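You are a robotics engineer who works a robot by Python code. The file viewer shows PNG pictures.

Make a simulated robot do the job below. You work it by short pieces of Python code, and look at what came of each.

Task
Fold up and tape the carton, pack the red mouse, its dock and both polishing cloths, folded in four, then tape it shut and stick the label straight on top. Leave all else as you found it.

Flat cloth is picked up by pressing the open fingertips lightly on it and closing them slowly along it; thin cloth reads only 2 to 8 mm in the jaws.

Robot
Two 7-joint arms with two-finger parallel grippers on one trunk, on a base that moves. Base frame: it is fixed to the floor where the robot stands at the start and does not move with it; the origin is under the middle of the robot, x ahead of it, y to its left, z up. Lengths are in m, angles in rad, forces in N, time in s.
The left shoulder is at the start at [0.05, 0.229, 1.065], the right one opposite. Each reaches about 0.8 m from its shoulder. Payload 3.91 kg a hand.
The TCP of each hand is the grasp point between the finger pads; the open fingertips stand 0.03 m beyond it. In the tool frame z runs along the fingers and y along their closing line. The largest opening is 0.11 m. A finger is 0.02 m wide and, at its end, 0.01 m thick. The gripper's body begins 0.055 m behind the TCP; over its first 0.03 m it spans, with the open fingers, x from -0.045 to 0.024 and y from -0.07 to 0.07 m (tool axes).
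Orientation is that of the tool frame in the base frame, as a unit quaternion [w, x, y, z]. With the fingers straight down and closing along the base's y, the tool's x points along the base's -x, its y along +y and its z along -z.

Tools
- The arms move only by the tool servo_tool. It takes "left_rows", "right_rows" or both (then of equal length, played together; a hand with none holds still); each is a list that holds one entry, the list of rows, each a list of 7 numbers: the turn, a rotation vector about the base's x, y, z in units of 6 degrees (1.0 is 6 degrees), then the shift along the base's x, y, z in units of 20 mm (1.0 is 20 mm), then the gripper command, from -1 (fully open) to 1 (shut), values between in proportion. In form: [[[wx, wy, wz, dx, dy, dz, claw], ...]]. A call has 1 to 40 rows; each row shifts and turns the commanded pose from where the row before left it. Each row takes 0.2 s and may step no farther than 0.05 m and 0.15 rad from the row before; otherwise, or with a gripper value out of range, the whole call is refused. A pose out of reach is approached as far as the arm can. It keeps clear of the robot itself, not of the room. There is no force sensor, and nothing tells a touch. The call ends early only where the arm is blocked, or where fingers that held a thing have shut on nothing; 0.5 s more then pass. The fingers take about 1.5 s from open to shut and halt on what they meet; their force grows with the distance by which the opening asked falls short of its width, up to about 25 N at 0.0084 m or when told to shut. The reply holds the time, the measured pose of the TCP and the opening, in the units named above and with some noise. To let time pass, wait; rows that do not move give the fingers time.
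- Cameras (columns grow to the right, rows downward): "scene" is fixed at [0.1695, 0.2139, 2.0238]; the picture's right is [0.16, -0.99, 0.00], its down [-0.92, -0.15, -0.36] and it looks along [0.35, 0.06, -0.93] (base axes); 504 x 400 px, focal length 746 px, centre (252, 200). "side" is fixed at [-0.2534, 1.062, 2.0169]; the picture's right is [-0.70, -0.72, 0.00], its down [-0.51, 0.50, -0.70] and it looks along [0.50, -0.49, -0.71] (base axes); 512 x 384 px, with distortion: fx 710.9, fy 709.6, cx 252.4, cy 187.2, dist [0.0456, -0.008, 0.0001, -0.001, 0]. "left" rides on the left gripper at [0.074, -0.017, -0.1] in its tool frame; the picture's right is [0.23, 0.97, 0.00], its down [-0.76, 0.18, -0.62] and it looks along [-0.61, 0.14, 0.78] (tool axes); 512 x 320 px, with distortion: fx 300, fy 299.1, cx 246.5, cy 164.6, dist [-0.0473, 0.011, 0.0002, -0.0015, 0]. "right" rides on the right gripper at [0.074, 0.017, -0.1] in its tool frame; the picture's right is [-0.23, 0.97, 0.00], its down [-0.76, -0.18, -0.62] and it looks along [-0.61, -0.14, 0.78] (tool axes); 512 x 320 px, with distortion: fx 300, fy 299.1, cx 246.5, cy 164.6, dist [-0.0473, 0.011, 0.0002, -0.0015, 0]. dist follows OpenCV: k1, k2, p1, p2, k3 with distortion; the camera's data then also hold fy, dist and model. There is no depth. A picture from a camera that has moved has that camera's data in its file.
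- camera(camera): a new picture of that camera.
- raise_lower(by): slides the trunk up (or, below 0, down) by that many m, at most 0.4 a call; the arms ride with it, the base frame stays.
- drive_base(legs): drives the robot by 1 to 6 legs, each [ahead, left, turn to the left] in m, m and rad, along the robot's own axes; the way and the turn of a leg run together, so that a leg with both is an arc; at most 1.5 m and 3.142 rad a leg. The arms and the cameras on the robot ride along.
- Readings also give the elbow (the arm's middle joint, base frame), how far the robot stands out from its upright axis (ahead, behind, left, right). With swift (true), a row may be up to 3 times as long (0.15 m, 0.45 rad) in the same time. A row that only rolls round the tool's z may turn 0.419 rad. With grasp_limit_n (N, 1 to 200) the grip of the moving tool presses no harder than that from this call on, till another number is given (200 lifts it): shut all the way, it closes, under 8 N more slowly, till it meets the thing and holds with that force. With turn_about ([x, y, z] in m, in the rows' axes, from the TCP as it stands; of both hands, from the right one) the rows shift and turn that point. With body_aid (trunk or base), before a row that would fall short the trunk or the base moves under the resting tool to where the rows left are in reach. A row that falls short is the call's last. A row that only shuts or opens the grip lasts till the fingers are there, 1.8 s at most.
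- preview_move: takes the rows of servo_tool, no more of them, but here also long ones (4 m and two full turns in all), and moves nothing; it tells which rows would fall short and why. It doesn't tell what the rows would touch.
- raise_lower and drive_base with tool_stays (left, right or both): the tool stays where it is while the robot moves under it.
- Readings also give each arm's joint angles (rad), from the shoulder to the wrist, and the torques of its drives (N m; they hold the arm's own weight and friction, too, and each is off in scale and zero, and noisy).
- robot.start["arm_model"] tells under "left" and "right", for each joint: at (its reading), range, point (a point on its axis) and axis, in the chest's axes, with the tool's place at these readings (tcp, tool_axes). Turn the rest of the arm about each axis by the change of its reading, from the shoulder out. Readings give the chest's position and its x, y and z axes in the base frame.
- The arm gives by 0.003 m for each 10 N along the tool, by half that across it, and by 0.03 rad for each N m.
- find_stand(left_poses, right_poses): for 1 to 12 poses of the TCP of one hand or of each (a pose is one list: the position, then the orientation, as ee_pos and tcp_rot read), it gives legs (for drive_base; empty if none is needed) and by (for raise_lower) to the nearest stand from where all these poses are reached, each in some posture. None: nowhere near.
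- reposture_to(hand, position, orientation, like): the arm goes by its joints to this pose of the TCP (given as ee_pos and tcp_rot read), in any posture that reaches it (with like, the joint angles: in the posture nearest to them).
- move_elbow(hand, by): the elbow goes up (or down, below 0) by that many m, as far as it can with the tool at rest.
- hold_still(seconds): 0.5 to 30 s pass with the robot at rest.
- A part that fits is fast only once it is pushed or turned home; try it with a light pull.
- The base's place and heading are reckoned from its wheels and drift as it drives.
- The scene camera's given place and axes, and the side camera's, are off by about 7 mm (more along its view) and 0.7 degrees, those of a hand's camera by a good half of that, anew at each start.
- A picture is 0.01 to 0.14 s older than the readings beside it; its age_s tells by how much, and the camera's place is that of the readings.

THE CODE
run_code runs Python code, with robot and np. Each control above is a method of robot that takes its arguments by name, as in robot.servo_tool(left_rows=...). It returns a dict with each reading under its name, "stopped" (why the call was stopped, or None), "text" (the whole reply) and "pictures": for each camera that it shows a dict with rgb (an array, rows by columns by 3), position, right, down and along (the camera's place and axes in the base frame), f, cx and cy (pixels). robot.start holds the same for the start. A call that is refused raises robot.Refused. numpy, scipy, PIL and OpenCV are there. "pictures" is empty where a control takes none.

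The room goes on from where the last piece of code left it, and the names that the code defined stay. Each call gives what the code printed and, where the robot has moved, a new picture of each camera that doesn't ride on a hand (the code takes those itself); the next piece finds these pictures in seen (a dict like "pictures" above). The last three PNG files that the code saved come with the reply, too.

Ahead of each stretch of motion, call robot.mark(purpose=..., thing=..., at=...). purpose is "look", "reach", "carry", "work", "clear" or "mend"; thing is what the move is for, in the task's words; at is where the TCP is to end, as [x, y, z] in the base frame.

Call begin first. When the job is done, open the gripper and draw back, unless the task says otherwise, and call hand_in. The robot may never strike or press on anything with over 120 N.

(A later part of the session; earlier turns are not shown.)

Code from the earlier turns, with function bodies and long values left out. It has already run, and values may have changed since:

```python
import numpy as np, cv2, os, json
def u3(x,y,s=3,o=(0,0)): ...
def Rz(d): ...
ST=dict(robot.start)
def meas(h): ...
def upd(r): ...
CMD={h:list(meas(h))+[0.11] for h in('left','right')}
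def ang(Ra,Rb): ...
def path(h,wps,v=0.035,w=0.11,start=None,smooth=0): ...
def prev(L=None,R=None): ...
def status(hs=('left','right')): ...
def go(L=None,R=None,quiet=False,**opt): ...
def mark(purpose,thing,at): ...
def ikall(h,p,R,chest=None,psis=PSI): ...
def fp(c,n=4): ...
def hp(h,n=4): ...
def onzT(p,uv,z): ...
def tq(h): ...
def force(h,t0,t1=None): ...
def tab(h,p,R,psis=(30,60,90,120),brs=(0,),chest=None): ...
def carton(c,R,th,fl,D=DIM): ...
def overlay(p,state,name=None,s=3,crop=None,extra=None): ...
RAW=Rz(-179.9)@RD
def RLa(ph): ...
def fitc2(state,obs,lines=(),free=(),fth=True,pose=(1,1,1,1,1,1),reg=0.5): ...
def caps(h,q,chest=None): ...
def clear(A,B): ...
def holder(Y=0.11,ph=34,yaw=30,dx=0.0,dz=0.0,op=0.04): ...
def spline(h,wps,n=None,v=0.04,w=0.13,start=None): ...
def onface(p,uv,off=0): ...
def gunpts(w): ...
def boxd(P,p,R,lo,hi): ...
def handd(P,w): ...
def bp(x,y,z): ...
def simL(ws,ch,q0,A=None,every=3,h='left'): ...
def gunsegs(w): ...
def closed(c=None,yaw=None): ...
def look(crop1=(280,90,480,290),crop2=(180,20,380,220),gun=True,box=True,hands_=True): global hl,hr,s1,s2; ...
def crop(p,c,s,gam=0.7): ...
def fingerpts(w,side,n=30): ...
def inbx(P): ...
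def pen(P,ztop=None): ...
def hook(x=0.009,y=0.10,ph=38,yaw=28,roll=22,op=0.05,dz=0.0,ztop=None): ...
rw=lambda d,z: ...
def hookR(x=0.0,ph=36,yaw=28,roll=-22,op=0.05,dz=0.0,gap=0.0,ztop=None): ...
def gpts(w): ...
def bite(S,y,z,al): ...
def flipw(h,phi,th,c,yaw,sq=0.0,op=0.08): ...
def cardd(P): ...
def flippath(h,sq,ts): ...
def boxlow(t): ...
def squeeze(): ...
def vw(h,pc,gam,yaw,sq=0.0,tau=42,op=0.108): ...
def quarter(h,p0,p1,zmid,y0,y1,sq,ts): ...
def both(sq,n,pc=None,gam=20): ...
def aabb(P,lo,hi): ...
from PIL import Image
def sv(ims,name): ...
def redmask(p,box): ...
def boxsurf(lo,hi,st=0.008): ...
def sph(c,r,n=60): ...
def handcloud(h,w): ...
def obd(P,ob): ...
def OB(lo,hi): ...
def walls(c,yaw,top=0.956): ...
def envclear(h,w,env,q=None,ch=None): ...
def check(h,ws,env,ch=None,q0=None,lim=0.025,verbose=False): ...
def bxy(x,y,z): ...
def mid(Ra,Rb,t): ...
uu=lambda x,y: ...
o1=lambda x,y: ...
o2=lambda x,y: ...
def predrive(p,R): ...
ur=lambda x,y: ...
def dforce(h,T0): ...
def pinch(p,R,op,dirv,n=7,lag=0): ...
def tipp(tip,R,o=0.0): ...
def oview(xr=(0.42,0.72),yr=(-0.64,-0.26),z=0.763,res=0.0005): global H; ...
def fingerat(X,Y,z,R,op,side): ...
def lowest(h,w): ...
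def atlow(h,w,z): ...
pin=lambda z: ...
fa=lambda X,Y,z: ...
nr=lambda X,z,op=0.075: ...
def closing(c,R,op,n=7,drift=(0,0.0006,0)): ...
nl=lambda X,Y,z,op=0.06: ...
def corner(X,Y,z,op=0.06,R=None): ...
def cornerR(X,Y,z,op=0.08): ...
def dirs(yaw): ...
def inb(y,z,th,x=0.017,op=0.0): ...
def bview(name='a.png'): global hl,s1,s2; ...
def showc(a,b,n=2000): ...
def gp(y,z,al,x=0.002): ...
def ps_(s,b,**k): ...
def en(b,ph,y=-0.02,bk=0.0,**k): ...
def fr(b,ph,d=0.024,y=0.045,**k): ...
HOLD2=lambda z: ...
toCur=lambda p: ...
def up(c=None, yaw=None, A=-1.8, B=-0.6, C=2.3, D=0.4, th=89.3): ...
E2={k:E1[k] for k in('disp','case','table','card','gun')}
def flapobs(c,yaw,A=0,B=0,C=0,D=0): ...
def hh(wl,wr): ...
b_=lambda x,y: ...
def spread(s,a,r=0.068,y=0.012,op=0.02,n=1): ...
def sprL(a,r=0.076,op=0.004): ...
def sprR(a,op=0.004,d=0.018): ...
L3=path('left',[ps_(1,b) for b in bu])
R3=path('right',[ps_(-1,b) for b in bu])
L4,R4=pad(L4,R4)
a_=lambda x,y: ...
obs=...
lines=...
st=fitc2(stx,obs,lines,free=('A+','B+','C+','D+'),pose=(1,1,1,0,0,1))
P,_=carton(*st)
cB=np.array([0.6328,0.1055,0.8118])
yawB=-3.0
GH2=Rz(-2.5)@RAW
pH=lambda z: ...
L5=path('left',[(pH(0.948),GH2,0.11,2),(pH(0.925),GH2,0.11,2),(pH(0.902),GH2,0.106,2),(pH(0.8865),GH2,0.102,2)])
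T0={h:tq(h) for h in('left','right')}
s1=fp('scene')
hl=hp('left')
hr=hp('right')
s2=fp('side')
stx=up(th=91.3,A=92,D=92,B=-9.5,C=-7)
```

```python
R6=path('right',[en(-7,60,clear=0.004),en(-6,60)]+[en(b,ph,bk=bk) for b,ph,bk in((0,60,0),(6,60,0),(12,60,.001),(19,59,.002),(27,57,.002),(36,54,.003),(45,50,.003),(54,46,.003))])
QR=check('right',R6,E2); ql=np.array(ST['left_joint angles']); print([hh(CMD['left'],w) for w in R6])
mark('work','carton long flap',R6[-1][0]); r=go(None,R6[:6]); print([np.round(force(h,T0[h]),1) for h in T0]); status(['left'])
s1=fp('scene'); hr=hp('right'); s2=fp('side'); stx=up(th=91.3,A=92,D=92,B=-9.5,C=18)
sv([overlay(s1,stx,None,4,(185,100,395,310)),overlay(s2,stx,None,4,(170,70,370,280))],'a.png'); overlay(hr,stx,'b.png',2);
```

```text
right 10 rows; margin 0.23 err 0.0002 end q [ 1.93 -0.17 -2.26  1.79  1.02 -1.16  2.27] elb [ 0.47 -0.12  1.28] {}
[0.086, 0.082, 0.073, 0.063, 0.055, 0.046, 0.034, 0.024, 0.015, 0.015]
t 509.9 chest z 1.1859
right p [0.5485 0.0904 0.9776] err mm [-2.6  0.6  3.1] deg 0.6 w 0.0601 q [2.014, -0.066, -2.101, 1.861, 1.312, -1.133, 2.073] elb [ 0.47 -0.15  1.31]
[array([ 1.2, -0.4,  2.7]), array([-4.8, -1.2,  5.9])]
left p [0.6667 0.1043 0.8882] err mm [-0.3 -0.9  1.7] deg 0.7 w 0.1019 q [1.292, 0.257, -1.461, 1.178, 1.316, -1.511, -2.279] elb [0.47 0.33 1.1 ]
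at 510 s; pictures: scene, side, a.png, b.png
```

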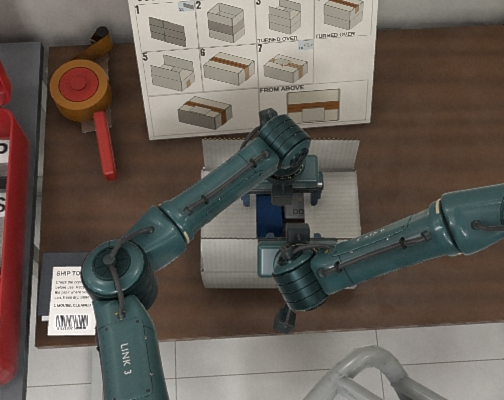

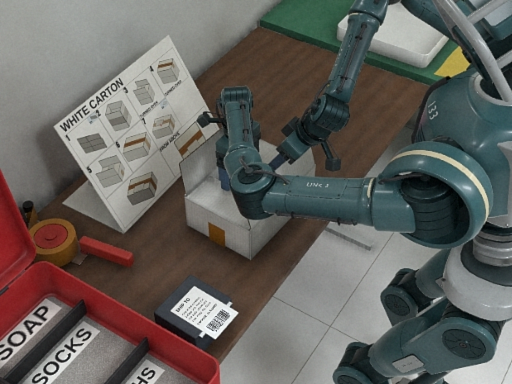

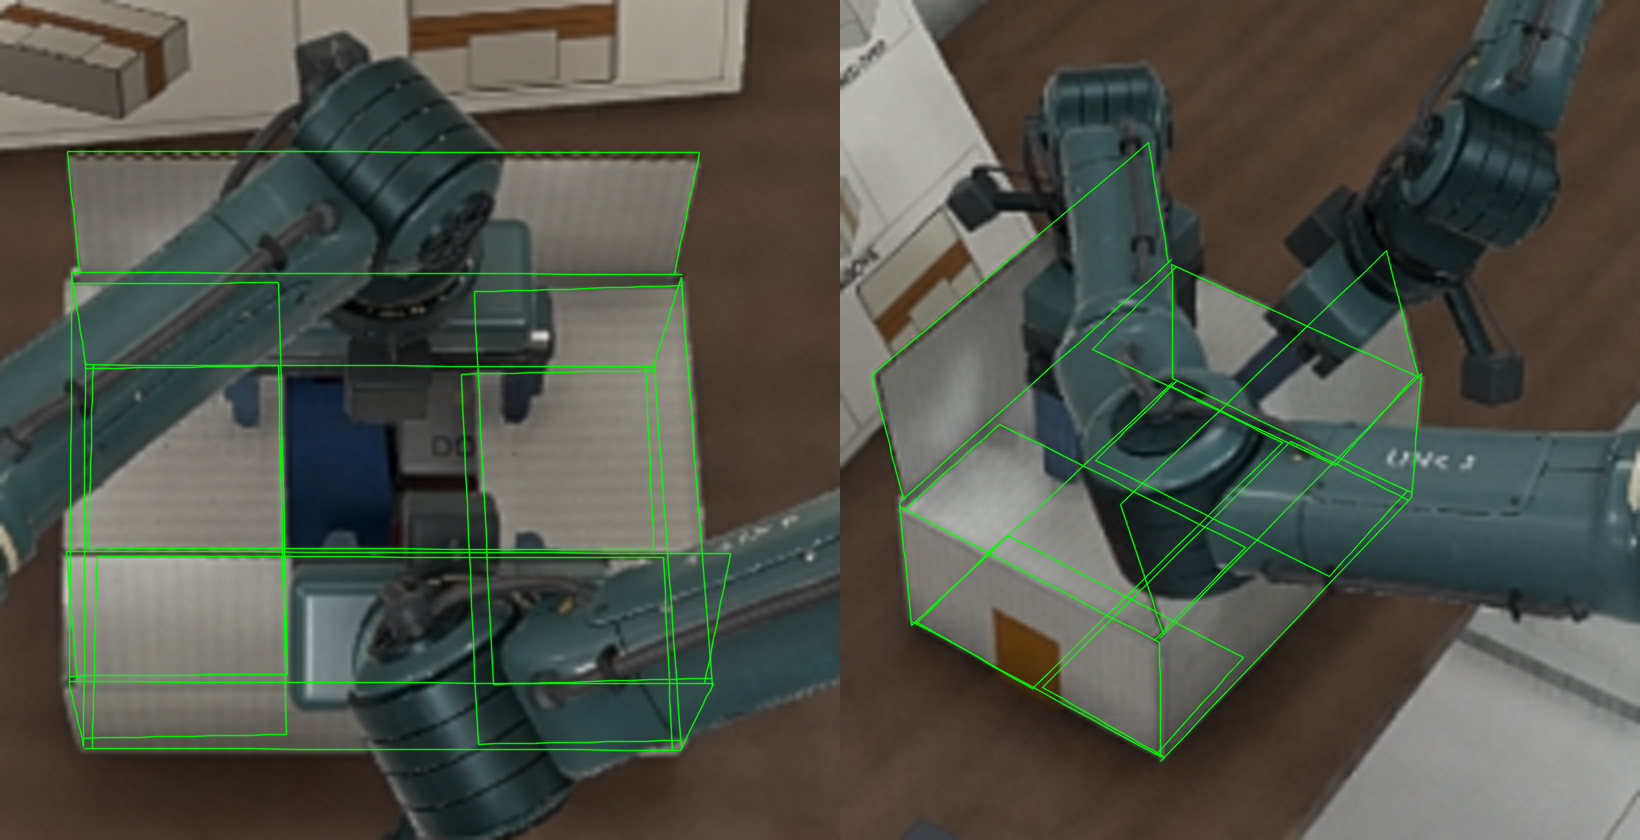

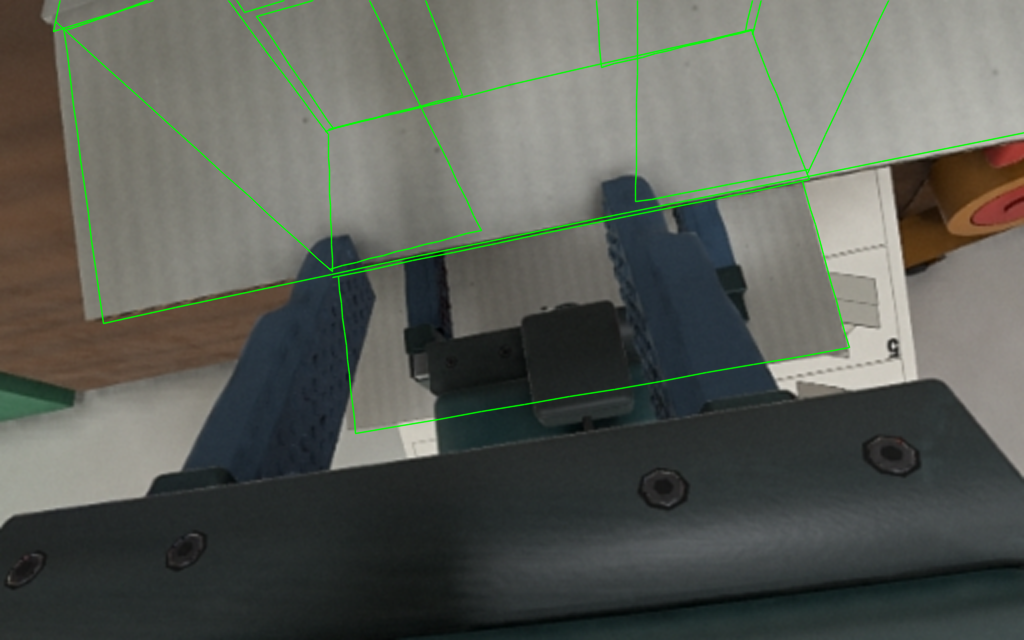

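```python
r=go(None,R6[6:8]+[en(48,49,bk=0.003)]); print([np.round(force(h,T0[h]),1) for h in T0]); status(['left'])
w=fr(-9.5,55,y=0.05,clear=0.012)
L7=spline('left',[(pH(0.905)+[0.002,0,0],GH2,0.102),(bp(0.04,0.008,0.96),GH2,0.09),(bp(0.055,0.035,1.005),Rz(yawB)@RLa(78),0.06),(bp(0.092,0.05,1.008),Rz(yawB)@RLa(61),0.04),w[:3]],v=0.03)
E3=dict(E2); E3.update(flapobs(cB,yawB,88,-9.5,47,88))
QL=check('left',L7,E3,lim=0.03); qr=np.array(ST['right_joint angles'])
print([hh(a,CMD['right']) for a in L7],min(clear(caps('left',a),caps('right',qr)) for a in QL))
for a in L7: print(np.round(inbx(a[0]),3),{k:(round(float(v[0]),3),v[1]) for k,v in envclear('left',a,E3).items() if v[0]<0.03})
L8=path('left',[fr(*t,y=0.05) for t in((-8,55),(0,55),(10,55),(21,55),(33,56),(44,66))],start=L7[-1])
QL=check('left',L8,E2,q0=QL[-1]); print([hh(a,CMD['right']) for a in L8],min(clear(caps('left',a),caps('right',qr)) for a in QL))
s1=fp('scene'); hr=hp('right'); s2=fp('side'); stx=up(th=91.3,A=92,D=92,B=-9.5,C=47)
sv([overlay(s1,stx,None,4,(185,100,395,310)),overlay(s2,stx,None,4,(170,70,370,280))],'a.png'); overlay(hr,stx,'b.png',2);
```

```text
t 510.9 chest z 1.186
right p [0.5817 0.0889 0.951 ] err mm [-1.6  0.8  3.5] deg 1.1 w 0.0603 q [1.941, -0.129, -2.206, 1.81, 1.059, -1.169, 2.222] elb [ 0.47 -0.14  1.28]
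[array([ 0.1, -0.1,  3.2]), array([-0.8, -0.5,  4.6])]
left p [0.6666 0.1042 0.8883] err mm [-0.4 -1.   1.8] deg 0.8 w 0.1019 q [1.292, 0.257, -1.461, 1.178, 1.316, -1.513, -2.279] elb [0.47 0.33 1.1 ]
left 9 rows; margin 0.39 err 0.0000 end q [ 1.37  0.46 -1.46  1.42  0.89 -1.19 -2.15] elb [0.46 0.39 1.13] {'fA': (0.0188, 'fing', 0), 'fB': (0.0119, 'fing', 8), 'fD': (0.0187, 'fing', 0)}
[0.034, 0.044, 0.045, 0.054, 0.062, 0.071, 0.079, 0.082, 0.079] (np.float64(0.023), 'motor', 'fing')
[0.037 0.002 0.914] {'fA': (0.019, 'fing'), 'fD': (0.019, 'fing')}
[0.038 0.005 0.941] {}
[0.041 0.01  0.968] {}
[0.048 0.026 0.995] {}
[0.058 0.037 1.006] {}
[0.072 0.045 1.007] {}
[0.089 0.05  1.008] {'fB': (0.027, 'fing')}
[0.105 0.051 0.998] {'fB': (0.016, 'fing')}
[0.122 0.05  0.969] {'fB': (0.012, 'fing')}
left 6 rows; margin 0.66 err 0.0002 end q [ 1.34  0.55 -1.48  1.65  1.01 -1.34 -2.07] elb [0.44 0.41 1.13] {}
[0.067, 0.058, 0.047, 0.034, 0.019, 0.029] (np.float64(0.013), 'wrist', 'body')
at 511 s; pictures: scene, side, a.png, b.png
```

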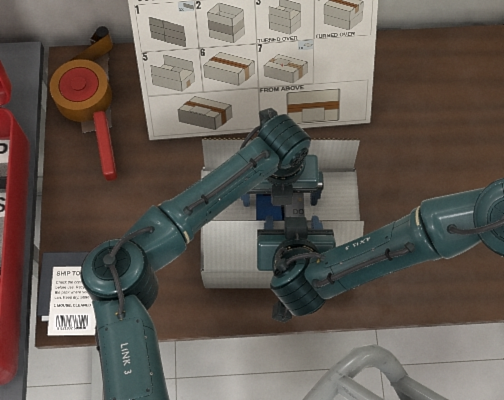

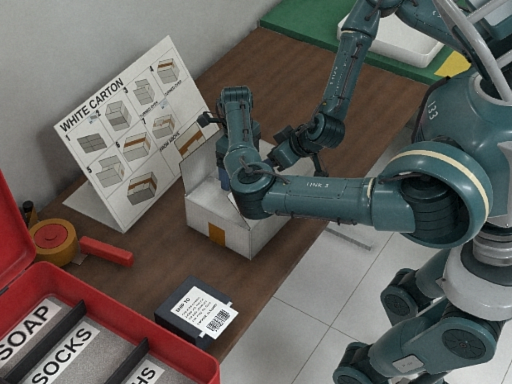

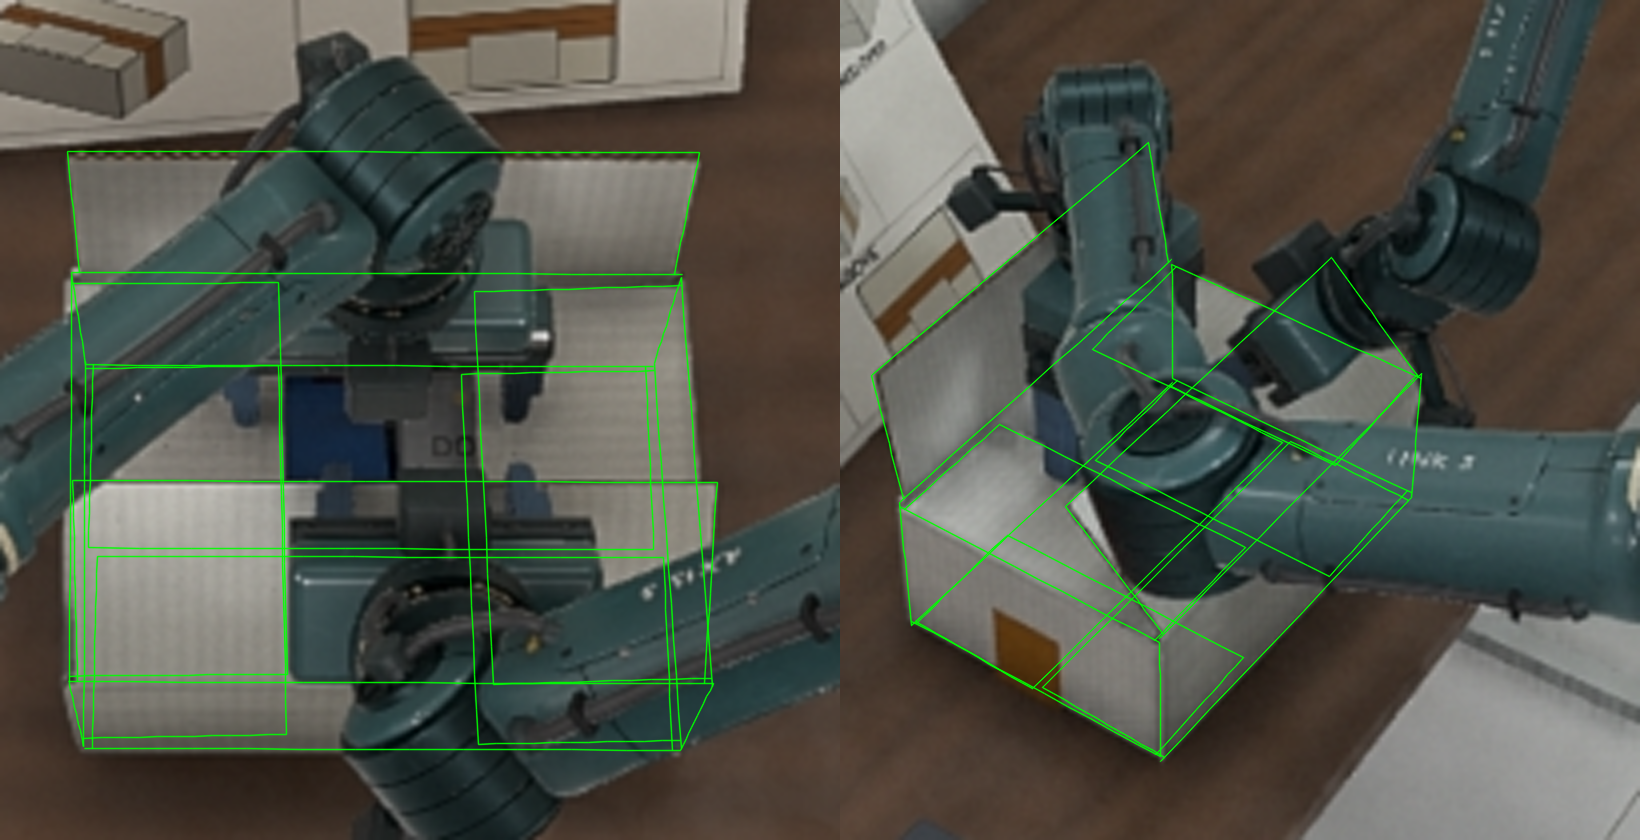

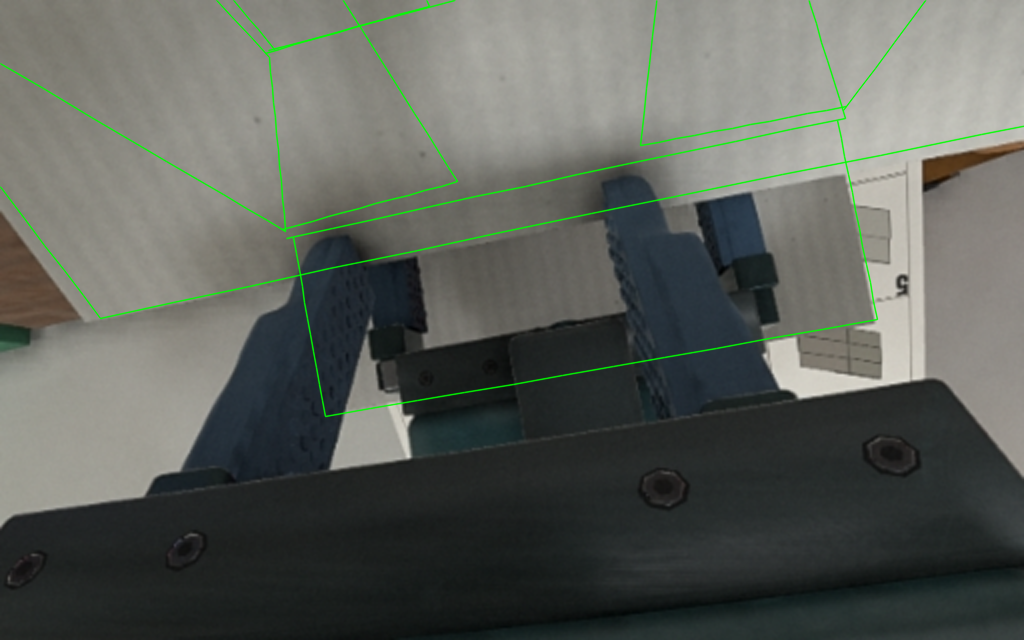

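```python
mark('reach','carton far flap',L7[-1][0]); go(L7,None); status(['right'])
T0['left']=tq('left')
s1=fp('scene'); hl=hp('left'); s2=fp('side'); stx=up(th=91.3,A=88,D=88,B=-9.5,C=47)
sv([overlay(s1,stx,None,4,(185,100,395,310)),overlay(s2,stx,None,4,(170,70,370,280))],'a.png'); overlay(hl,stx,'b.png',2);
```

```text
t 513.1 chest z 1.1852
left p [0.7565 0.1484 0.9697] err mm [-0.3 -0.7  0.5] deg 1.2 w 0.0416 q [1.374, 0.447, -1.456, 1.412, 0.908, -1.215, -2.162] elb [0.46 0.38 1.13]
right p [0.5819 0.089  0.9505] err mm [-1.4  0.9  3. ] deg 0.9 w 0.0603 q [1.943, -0.127, -2.204, 1.81, 1.063, -1.168, 2.218] elb [ 0.47 -0.14  1.28]
at 513 s; pictures: scene, side, a.png, b.png
```

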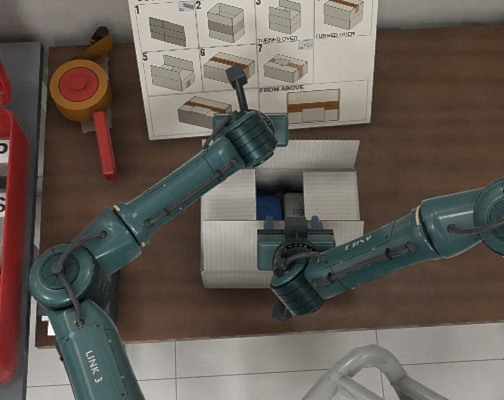

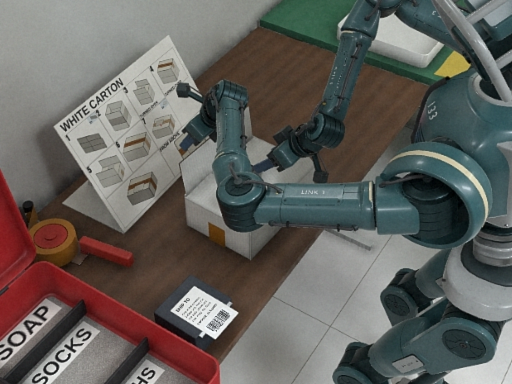

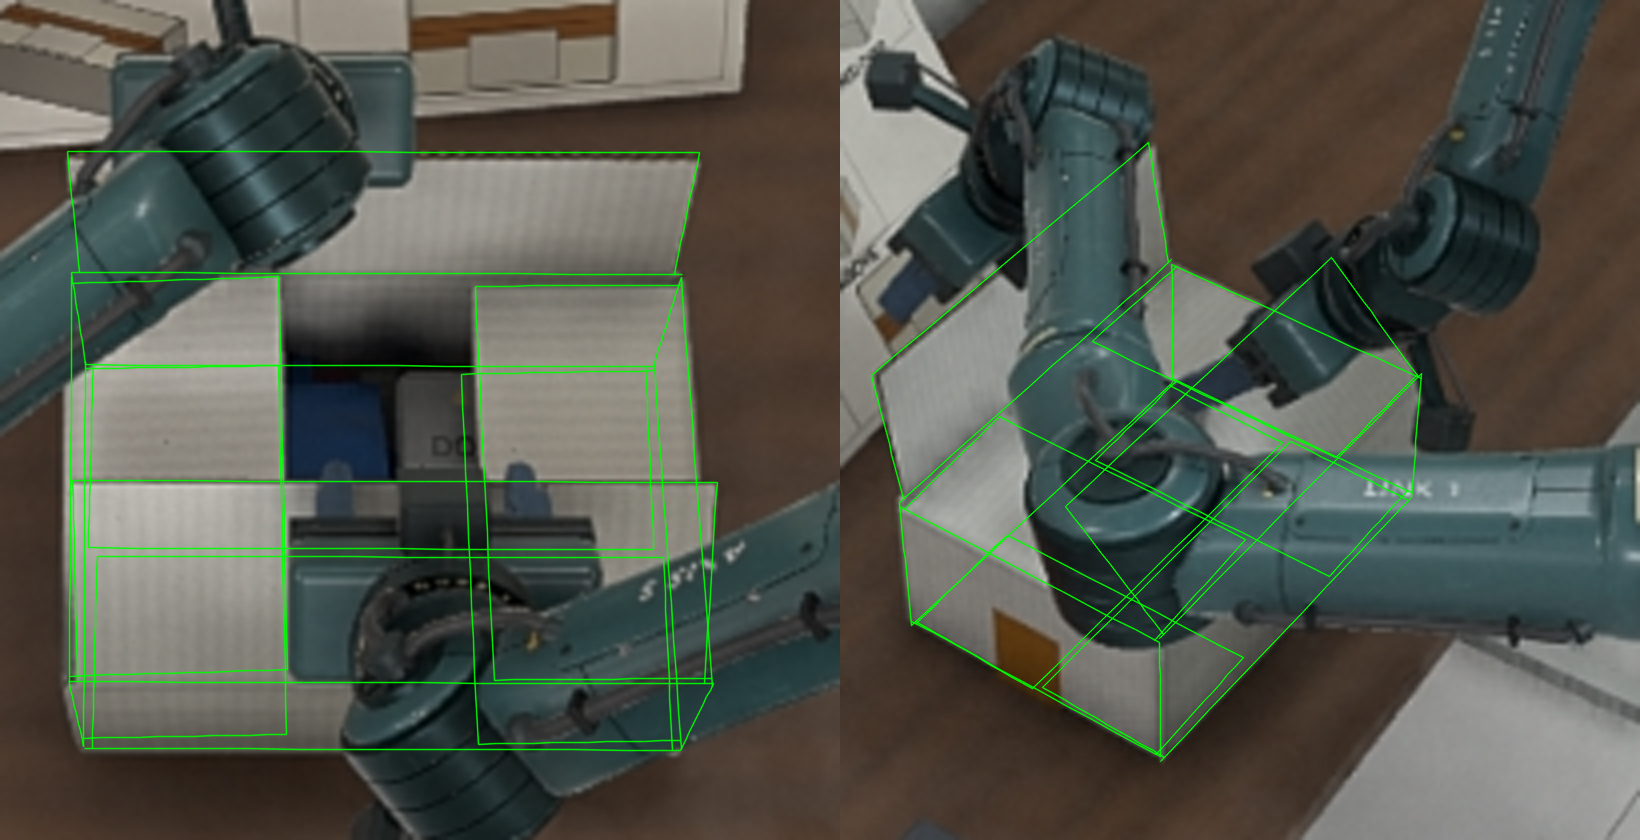

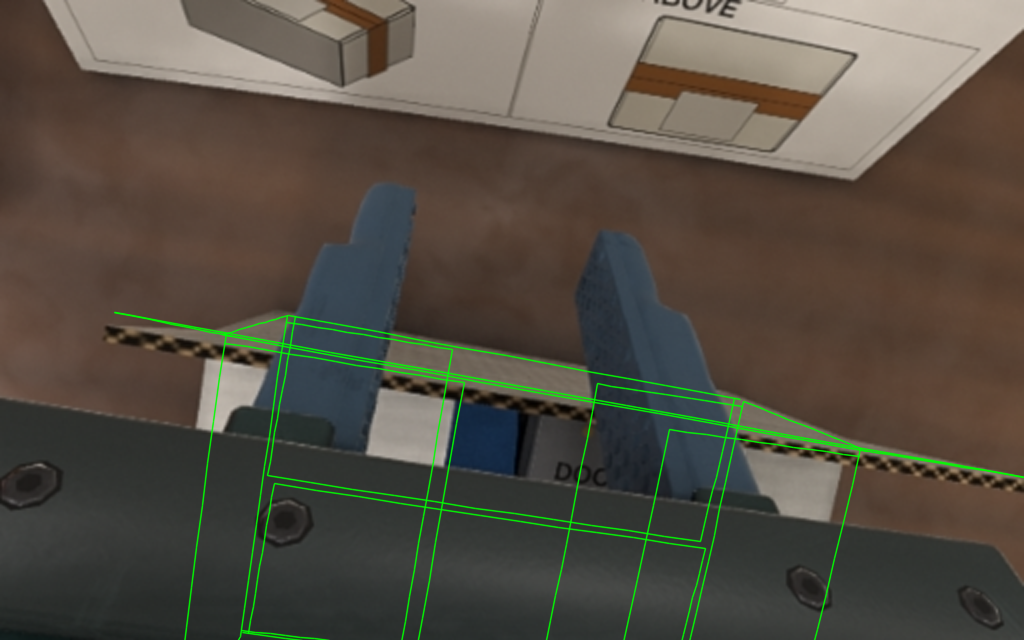

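```python
L8=path('left',[fr(*t,y=0.052) for t in((-8,55),(0,55),(10,55),(21,56),(33,57))])
mark('work','carton far flap',fr(90,90,y=0.052)[0]); go(L8,None); status(['right']); print([np.round(force(h,T0[h]),1) for h in T0])
s1=fp('scene'); hl=hp('left'); hr=hp('right'); s2=fp('side'); stx=up(th=91.3,A=88,D=88,B=30,C=47)
sv([overlay(s1,stx,None,4,(185,100,395,310)),overlay(s2,stx,None,4,(170,70,370,280))],'a.png'); Image.fromarray(np.vstack([overlay(hl,stx,None,2),overlay(hr,stx,None,2)])).save('b.png')
```

```text
t 514.6 chest z 1.1852
left p [0.6847 0.1533 0.9531] err mm [ 0.4 -1.6  3. ] deg 0.4 w 0.0414 q [1.319, 0.585, -1.475, 1.733, 0.845, -1.302, -1.993] elb [0.44 0.42 1.12]
right p [0.5812 0.0893 0.9498] err mm [-2.1  1.3  2.3] deg 0.9 w 0.0605 q [1.941, -0.126, -2.204, 1.812, 1.061, -1.164, 2.218] elb [ 0.47 -0.14  1.29]
[array([1.9, 0.1, 8. ]), array([-1.5,  0.8,  1.5])]
at 515 s; pictures: scene, side, a.png, b.png
```

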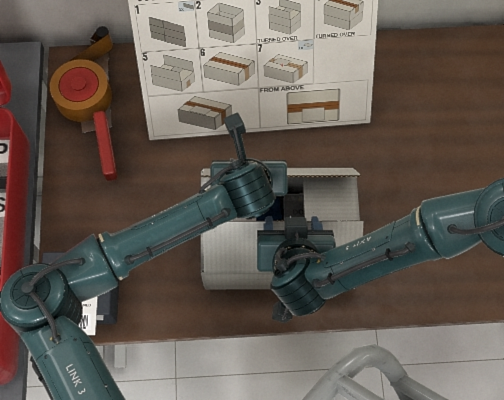

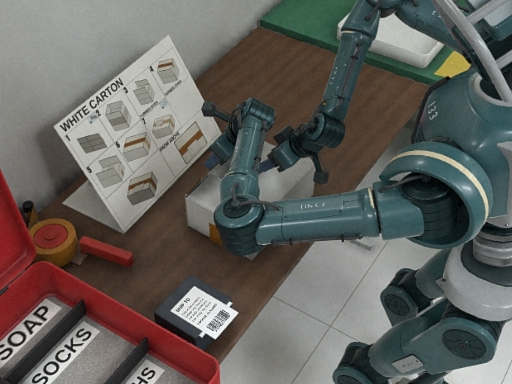

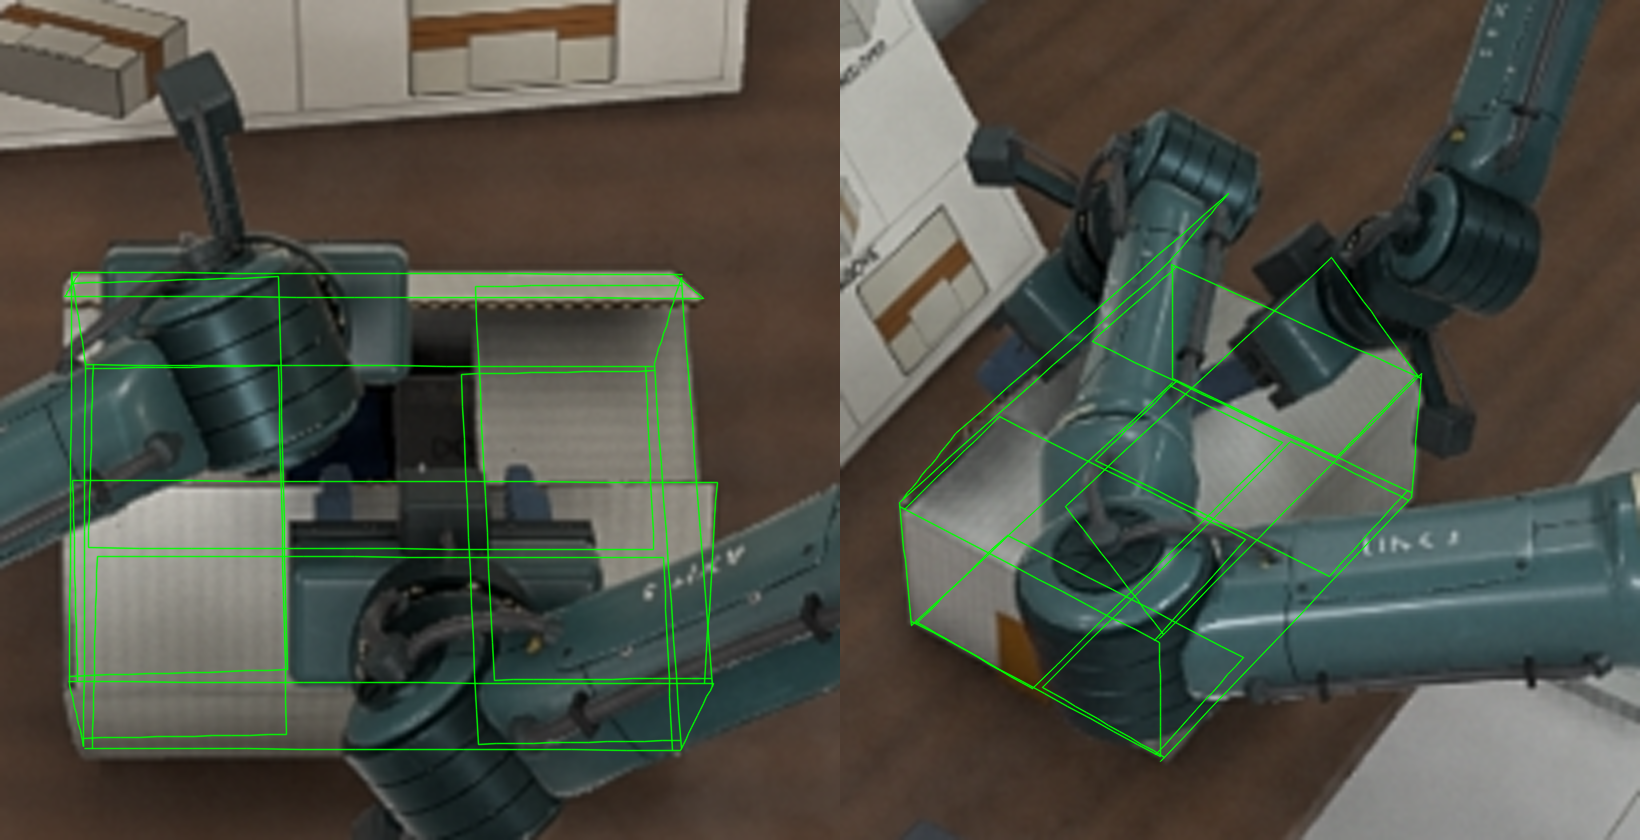

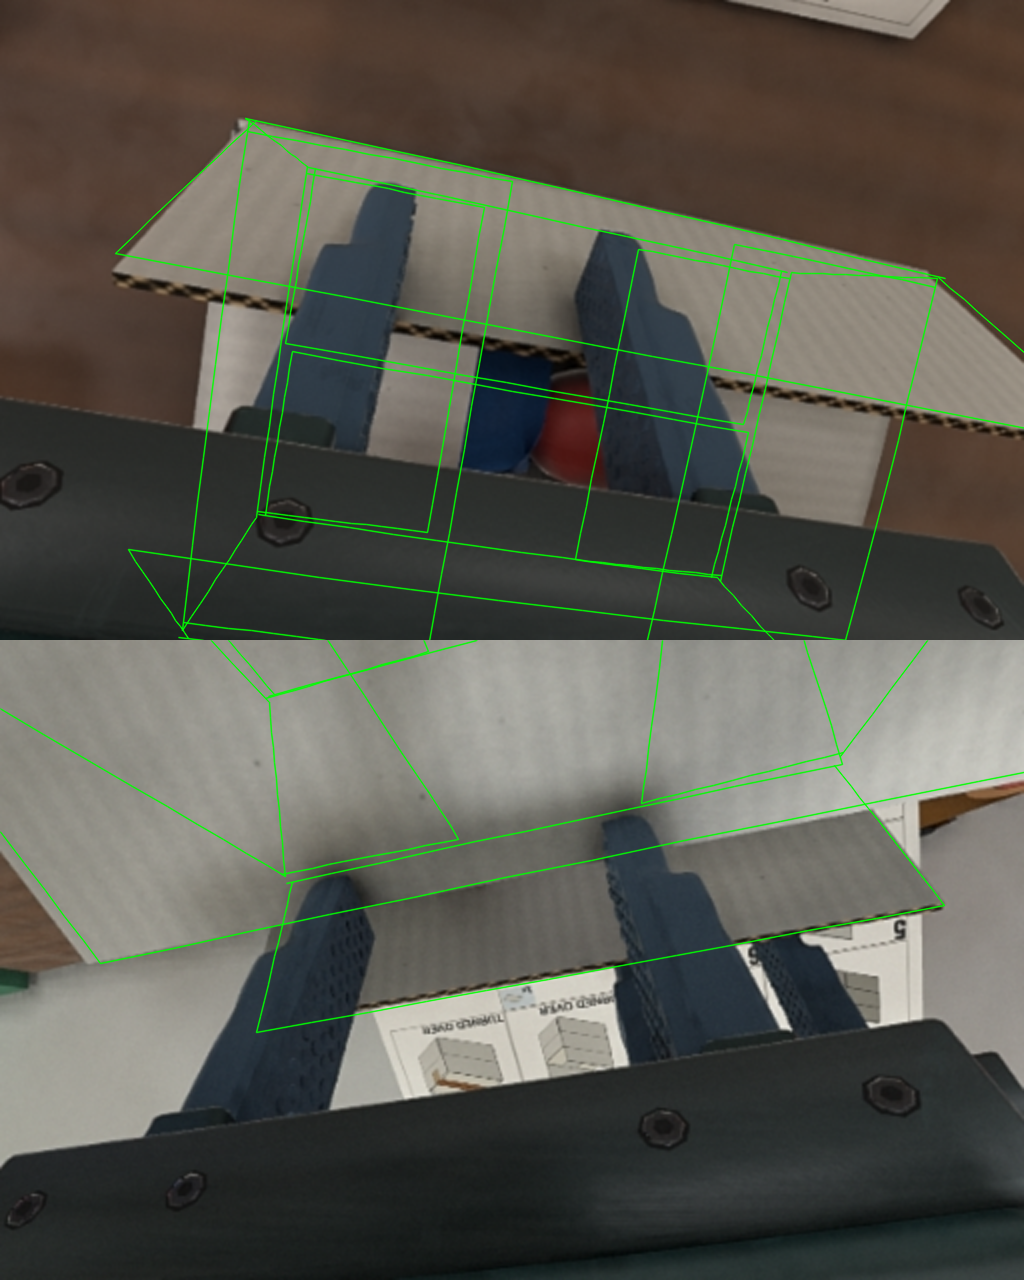

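```python
cB=np.array([0.632,0.1058,0.8118]); yawB=-2.6; ZTOP=0.8665
dn=lambda w,d:(w[0]-[0,0,d],)+tuple(w[1:])
L9=path('left',[dn(fr(*t,y=0.056),d) for t,d in(((44,65),0.001),((56,73),0.001),((67,81),0.002),((77,87),0.002),((85,90),0.002),((90,90),0.002),((90,90),0.002),((90,90),0.002),((90,90),0.002),((90,90),0.002))])
Yh=cB[1]-0.03
R9=path('right',[tuple(CMD['right'])+(1,),en(50,48,bk=0.003),en(56,45,bk=0.003,y=-0.022),en(63,42,bk=0.003,y=-0.024),en(70,39,bk=0.003,y=-0.026),
    holder(Yh,37,7,dx=-0.011,dz=0.019,op=0.055)+(1,),holder(Yh,36,14,dx=-0.008,dz=0.010,op=0.05)+(1,),holder(Yh,35,21,dx=-0.004,dz=0.004,op=0.045)+(1,),holder(Yh,34,28,dx=-0.001,dz=0.0,op=0.04)+(1,),holder(Yh,34,30,dz=-0.004,op=0.04)+(1,)])
QL=check('left',L9,E2); QR=check('right',R9,E2,verbose=True); print([hh(a,b) for a,b in zip(L9,R9)],[clear(caps('left',a),caps('right',b)) for a,b in zip(QL,QR)][::2])
for w in R9: print('tips',[np.round(inbx(w[0]+w[1]@[0.01,s*(w[2]/2+0.005),0.03]),3) for s in(1,-1)],round(ang(w[1],R9[0][1]),2))
prev(L9,R9)
```

```text
left 10 rows; margin 0.50 err 0.0000 end q [ 1.3   0.4  -1.46  1.27  1.33 -1.5  -2.34] elb [0.46 0.37 1.11] {}
0 [0.583 0.088 0.948] [ 1.94 -0.13 -2.21  1.8   1.08 -1.16  2.2 ] m 0.28 e 0.0001 [ 0.47 -0.14  1.28]
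1 [0.584 0.088 0.945] [ 1.93 -0.13 -2.22  1.8   1.05 -1.16  2.22] m 0.27 e 0.0001 [ 0.47 -0.13  1.28]
2 [0.588 0.086 0.938] [ 1.92 -0.15 -2.25  1.8   0.98 -1.18  2.28] m 0.25 e 0.0000 [ 0.47 -0.13  1.28]
3 [0.592 0.084 0.929] [ 1.89 -0.18 -2.29  1.79  0.92 -1.21  2.33] m 0.23 e 0.0000 [ 0.47 -0.12  1.27]
4 [0.595 0.081 0.92 ] [ 1.87 -0.2  -2.33  1.78  0.85 -1.24  2.39] m 0.20 e 0.0000 [ 0.47 -0.11  1.26]
5 [0.602 0.075 0.912] [ 1.86 -0.17 -2.39  1.83  0.69 -1.17  2.41] m 0.17 e 0.0000 [ 0.48 -0.13  1.26]
6 [0.605 0.073 0.902] [ 1.85 -0.14 -2.45  1.85  0.53 -1.1   2.43] m 0.12 e 0.0000 [ 0.48 -0.13  1.26]
7 [0.609 0.07  0.896] [ 1.85 -0.1  -2.5   1.86  0.37 -1.03  2.44] m 0.07 e 0.0000 [ 0.48 -0.15  1.25]
8 [0.612 0.068 0.892] [ 1.84 -0.05 -2.54  1.87  0.2  -0.96  2.45] m 0.03 e 0.0000 [ 0.48 -0.16  1.25]
9 [0.614 0.067 0.888] [ 1.82 -0.03 -2.54  1.86  0.15 -0.94  2.43] m 0.03 e 0.0000 [ 0.49 -0.17  1.24]
right 10 rows; margin 0.03 err 0.0001 end q [ 1.82 -0.03 -2.54  1.86  0.15 -0.94  2.43] elb [ 0.49 -0.17  1.24] {}
[0.025, 0.031, 0.034, 0.037, 0.034, 0.033, 0.035, 0.037, 0.039, 0.039] [(np.float64(0.023), 'wrist', 'body'), (np.float64(0.038), 'body', 'fing'), (np.float64(0.04), 'body', 'fing'), (np.float64(0.045), 'body', 'fing'), (np.float64(0.046), 'fing', 'fing')]
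tips [array([-0.035,  0.015,  0.918]), array([-0.036, -0.055,  0.918])] 0.0
tips [array([-0.034,  0.015,  0.916]), array([-0.034, -0.055,  0.916])] 0.02
tips [array([-0.029,  0.013,  0.91 ]), array([-0.029, -0.057,  0.91 ])] 0.07
tips [array([-0.024,  0.011,  0.902]), array([-0.024, -0.059,  0.902])] 0.12
tips [array([-0.019,  0.009,  0.893]), array([-0.019, -0.061,  0.893])] 0.17
tips [array([-0.015,  0.002,  0.886]), array([-0.007, -0.062,  0.886])] 0.25
tips [array([-0.015, -0.001,  0.876]), array([-0.001, -0.059,  0.876])] 0.34
tips [array([-0.014, -0.004,  0.87 ]), array([ 0.006, -0.056,  0.87 ])] 0.45
tips [array([-0.013, -0.008,  0.866]), array([ 0.011, -0.052,  0.866])] 0.56
tips [array([-0.012, -0.008,  0.862]), array([ 0.012, -0.052,  0.862])] 0.59
every row is in reach
at 515 s; pictures: scene, side
```

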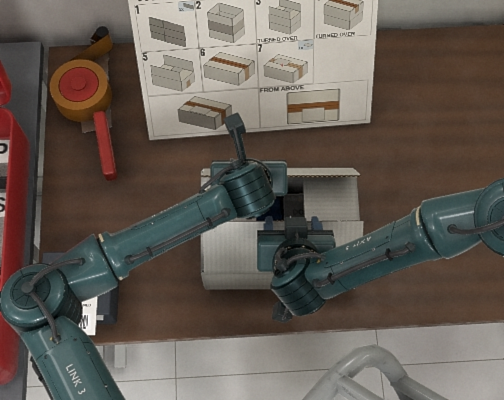

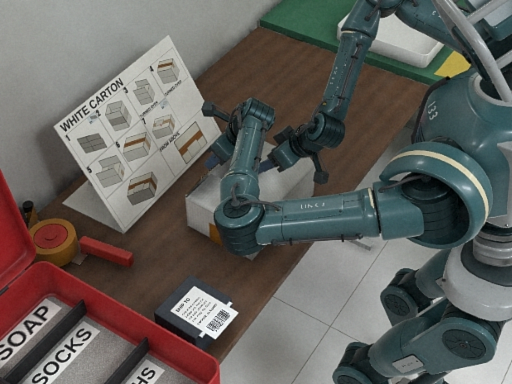

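```python
tab('right',*CMD['right'][:2],(40,50,60,70,80,100,120)); print()
for w in(R9[-1],hook(y=0.104,dz=-0.003),hookR(0.0,roll=-28,dz=-0.003,gap=0.002)): tab('right',*w[:2],(40,60,80)); print()
o=ikall('right',*CMD['right'][:2],None,np.radians([65])); q65=o[o[:,1]==0][0][2:9]
QR=check('right',R9,E2,q0=q65,lim=0.06); print([clear(caps('left',a),caps('right',b)) for a,b in zip(QL,QR)][::3])
```

```text
right psi 40.0 br 0 [ 0.63 -0.08 -1.    1.8  -0.14 -1.85  1.01] m 0.16 [ 0.37 -0.15  0.94]
   right psi 50.0 br 0 [ 0.74 -0.01 -1.1   1.8   0.   -1.86  1.16] m 0.15 [ 0.4  -0.17  0.96]
   right psi 60.0 br 0 [ 0.87  0.04 -1.22  1.8   0.15 -1.85  1.3 ] m 0.16 [ 0.42 -0.19  0.99]
   right psi 70.0 br 0 [ 1.    0.08 -1.34  1.8   0.29 -1.82  1.44] m 0.19 [ 0.45 -0.2   1.02]
   right psi 80.0 br 0 [ 1.13  0.11 -1.46  1.8   0.43 -1.77  1.57] m 0.24 [ 0.46 -0.2   1.05]
   right psi 100.0 br 0 [ 1.4   0.1  -1.71  1.8   0.67 -1.62  1.81] m 0.38 [ 0.49 -0.2   1.13]
   right psi 120.0 br 0 [ 1.66  0.03 -1.95  1.8   0.88 -1.43  2.01] m 0.43 [ 0.49 -0.18  1.21]

   right psi 40.0 br 0 [ 0.42  0.23 -0.91  1.86 -0.03 -1.07  0.61] m 0.63 [ 0.32 -0.25  0.91]
   right psi 60.0 br 0 [ 0.67  0.37 -1.21  1.86  0.02 -1.07  0.93] m 0.65 [ 0.37 -0.29  0.96]
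   right psi 80.0 br 0 [ 0.96  0.42 -1.53  1.86  0.07 -1.06  1.25] m 0.65 [ 0.42 -0.3   1.02]

   right psi 40.0 br 0 [ 0.6  -0.21 -1.09  1.37 -0.17 -1.15  0.42] m 0.19 [ 0.36 -0.11  0.94]
   right psi 60.0 br 0 [ 0.81 -0.13 -1.33  1.37 -0.   -1.17  0.66] m 0.27 [ 0.41 -0.13  0.98]
   right psi 80.0 br 0 [ 1.02 -0.11 -1.58  1.37  0.17 -1.15  0.91] m 0.29 [ 0.44 -0.14  1.03]

   right psi 40.0 br 0 [ 0.29  0.41 -0.75  2.    0.1  -1.05  0.99] m 0.51 [ 0.28 -0.3   0.91]
   right psi 60.0 br 0 [ 0.55  0.59 -1.07  2.    0.1  -1.02  1.34] m 0.51 [ 0.33 -0.35  0.96]
   right psi 80.0 br 0 [ 0.89  0.67 -1.47  2.    0.09 -0.99  1.69] m 0.51 [ 0.38 -0.37  1.03]

right 10 rows; margin 0.17 err 0.0002 end q [ 0.94  0.42 -1.51  1.86  0.07 -1.06  1.23] elb [ 0.42 -0.3   1.02] {}
[(np.float64(0.023), 'wrist', 'body'), (np.float64(0.04), 'body', 'fing'), (np.float64(0.045), 'body', 'fing'), (np.float64(0.045), 'fing', 'fing')]
at 515 s; pictures: none, as the robot has not moved
```

```python
mark('work','carton long flaps',R9[-1][0])
r=upd(robot.move_elbow(hand='right',by=-0.305)); print(r['stopped'],r['time']); status()
QR=check('right',R9,E2,lim=0.06)
ok=np.linalg.norm(meas('right')[0]-CMD['right'][0])<0.006
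s1=fp('scene'); s2=fp('side'); stx=up(th=91.3,A=88,D=88,B=32,C=47)
sv([overlay(s1,stx,None,4,(185,100,395,310)),overlay(s2,stx,None,4,(170,70,370,280))],'a.png'); overlay(hp('right'),stx,'b.png',2);
```

```text
None 516.8
left p [0.6843 0.1538 0.9523] err mm [ 0.  -1.1  2.2] deg 0.6 w 0.0416 q [1.321, 0.585, -1.482, 1.731, 0.85, -1.297, -1.991] elb [0.44 0.42 1.12]
right p [0.5813 0.0891 0.9494] err mm [-2.   1.   1.9] deg 0.5 w 0.0601 q [0.808, 0.023, -1.171, 1.806, 0.077, -1.857, 1.243] elb [ 0.41 -0.18  0.98]
right 10 rows; margin 0.15 err 0.0001 end q [ 0.81  0.41 -1.37  1.86  0.04 -1.07  1.09] elb [ 0.4  -0.3   0.99] {}
at 517 s; pictures: scene, side, a.png, b.png
```

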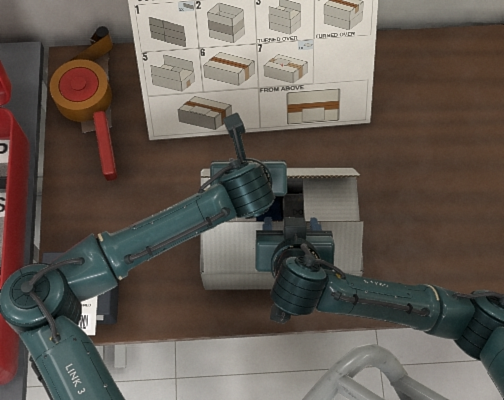

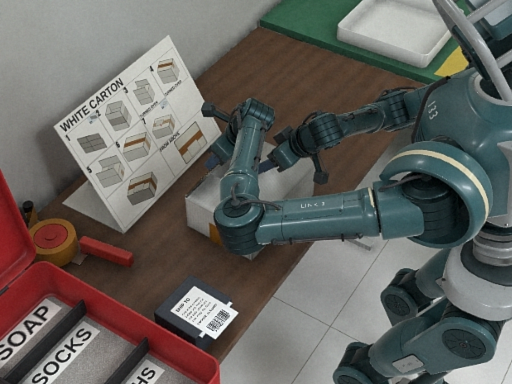

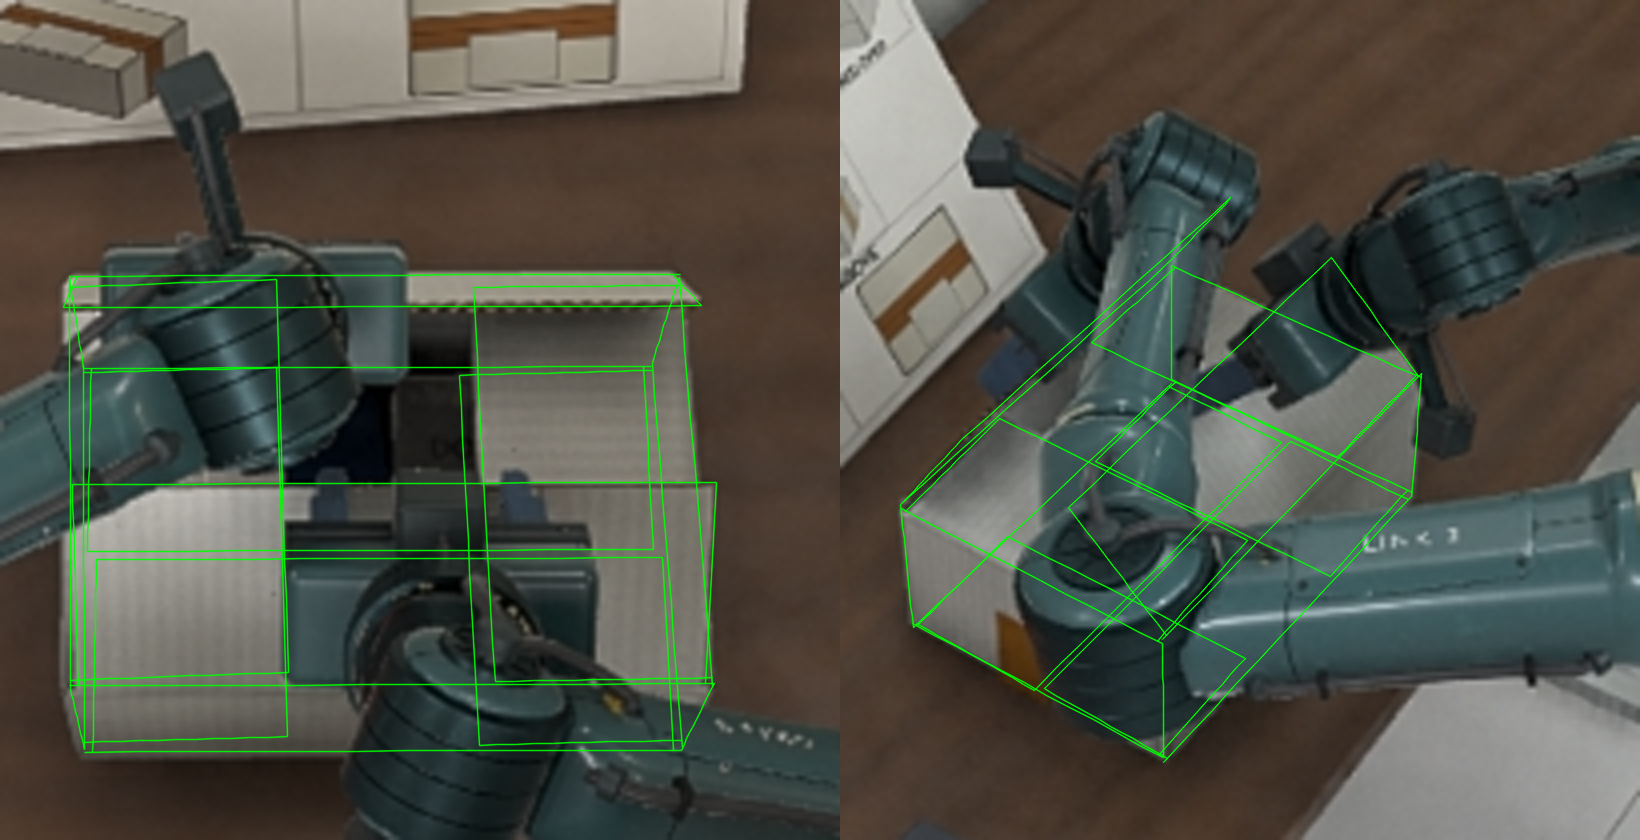

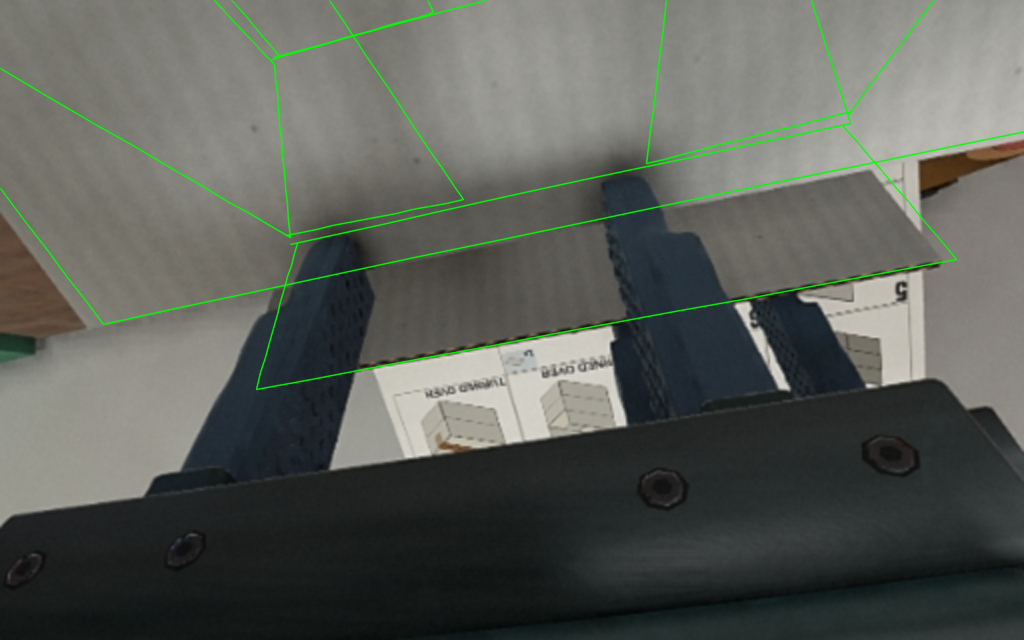

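```python
T0={h:tq(h) for h in('left','right')}
r=go(L9,R9); print([np.round(force(h,T0[h]),1) for h in T0])
s1=fp('scene'); hl=hp('left'); hr=hp('right'); s2=fp('side'); stx=up(th=91.3,A=90,D=90,B=90,C=90)
sv([overlay(s1,None,None,4,(185,120,395,330)),overlay(s2,None,None,4,(170,70,370,280))],'a.png'); Image.fromarray(np.vstack([overlay(hl,None,None,2),overlay(hr,None,None,2)])).save('b.png')
```

```text
t 519.1 chest z 1.1869
left p [0.67   0.1595 0.8957] err mm [-0.5 -0.7  1.8] deg 0.9 w 0.0416 q [1.297, 0.391, -1.45, 1.253, 1.332, -1.522, -2.344] elb [0.46 0.37 1.11]
right p [0.6127 0.0681 0.8919] err mm [-0.8  1.2  4.3] deg 1.1 w 0.0403 q [0.81, 0.408, -1.374, 1.869, 0.019, -1.065, 1.11] elb [ 0.4  -0.3   0.99]
[array([ 0.5,  0. , -4.4]), array([3.9, 5.2, 3.2])]
at 519 s; pictures: scene, side, a.png, b.png
```

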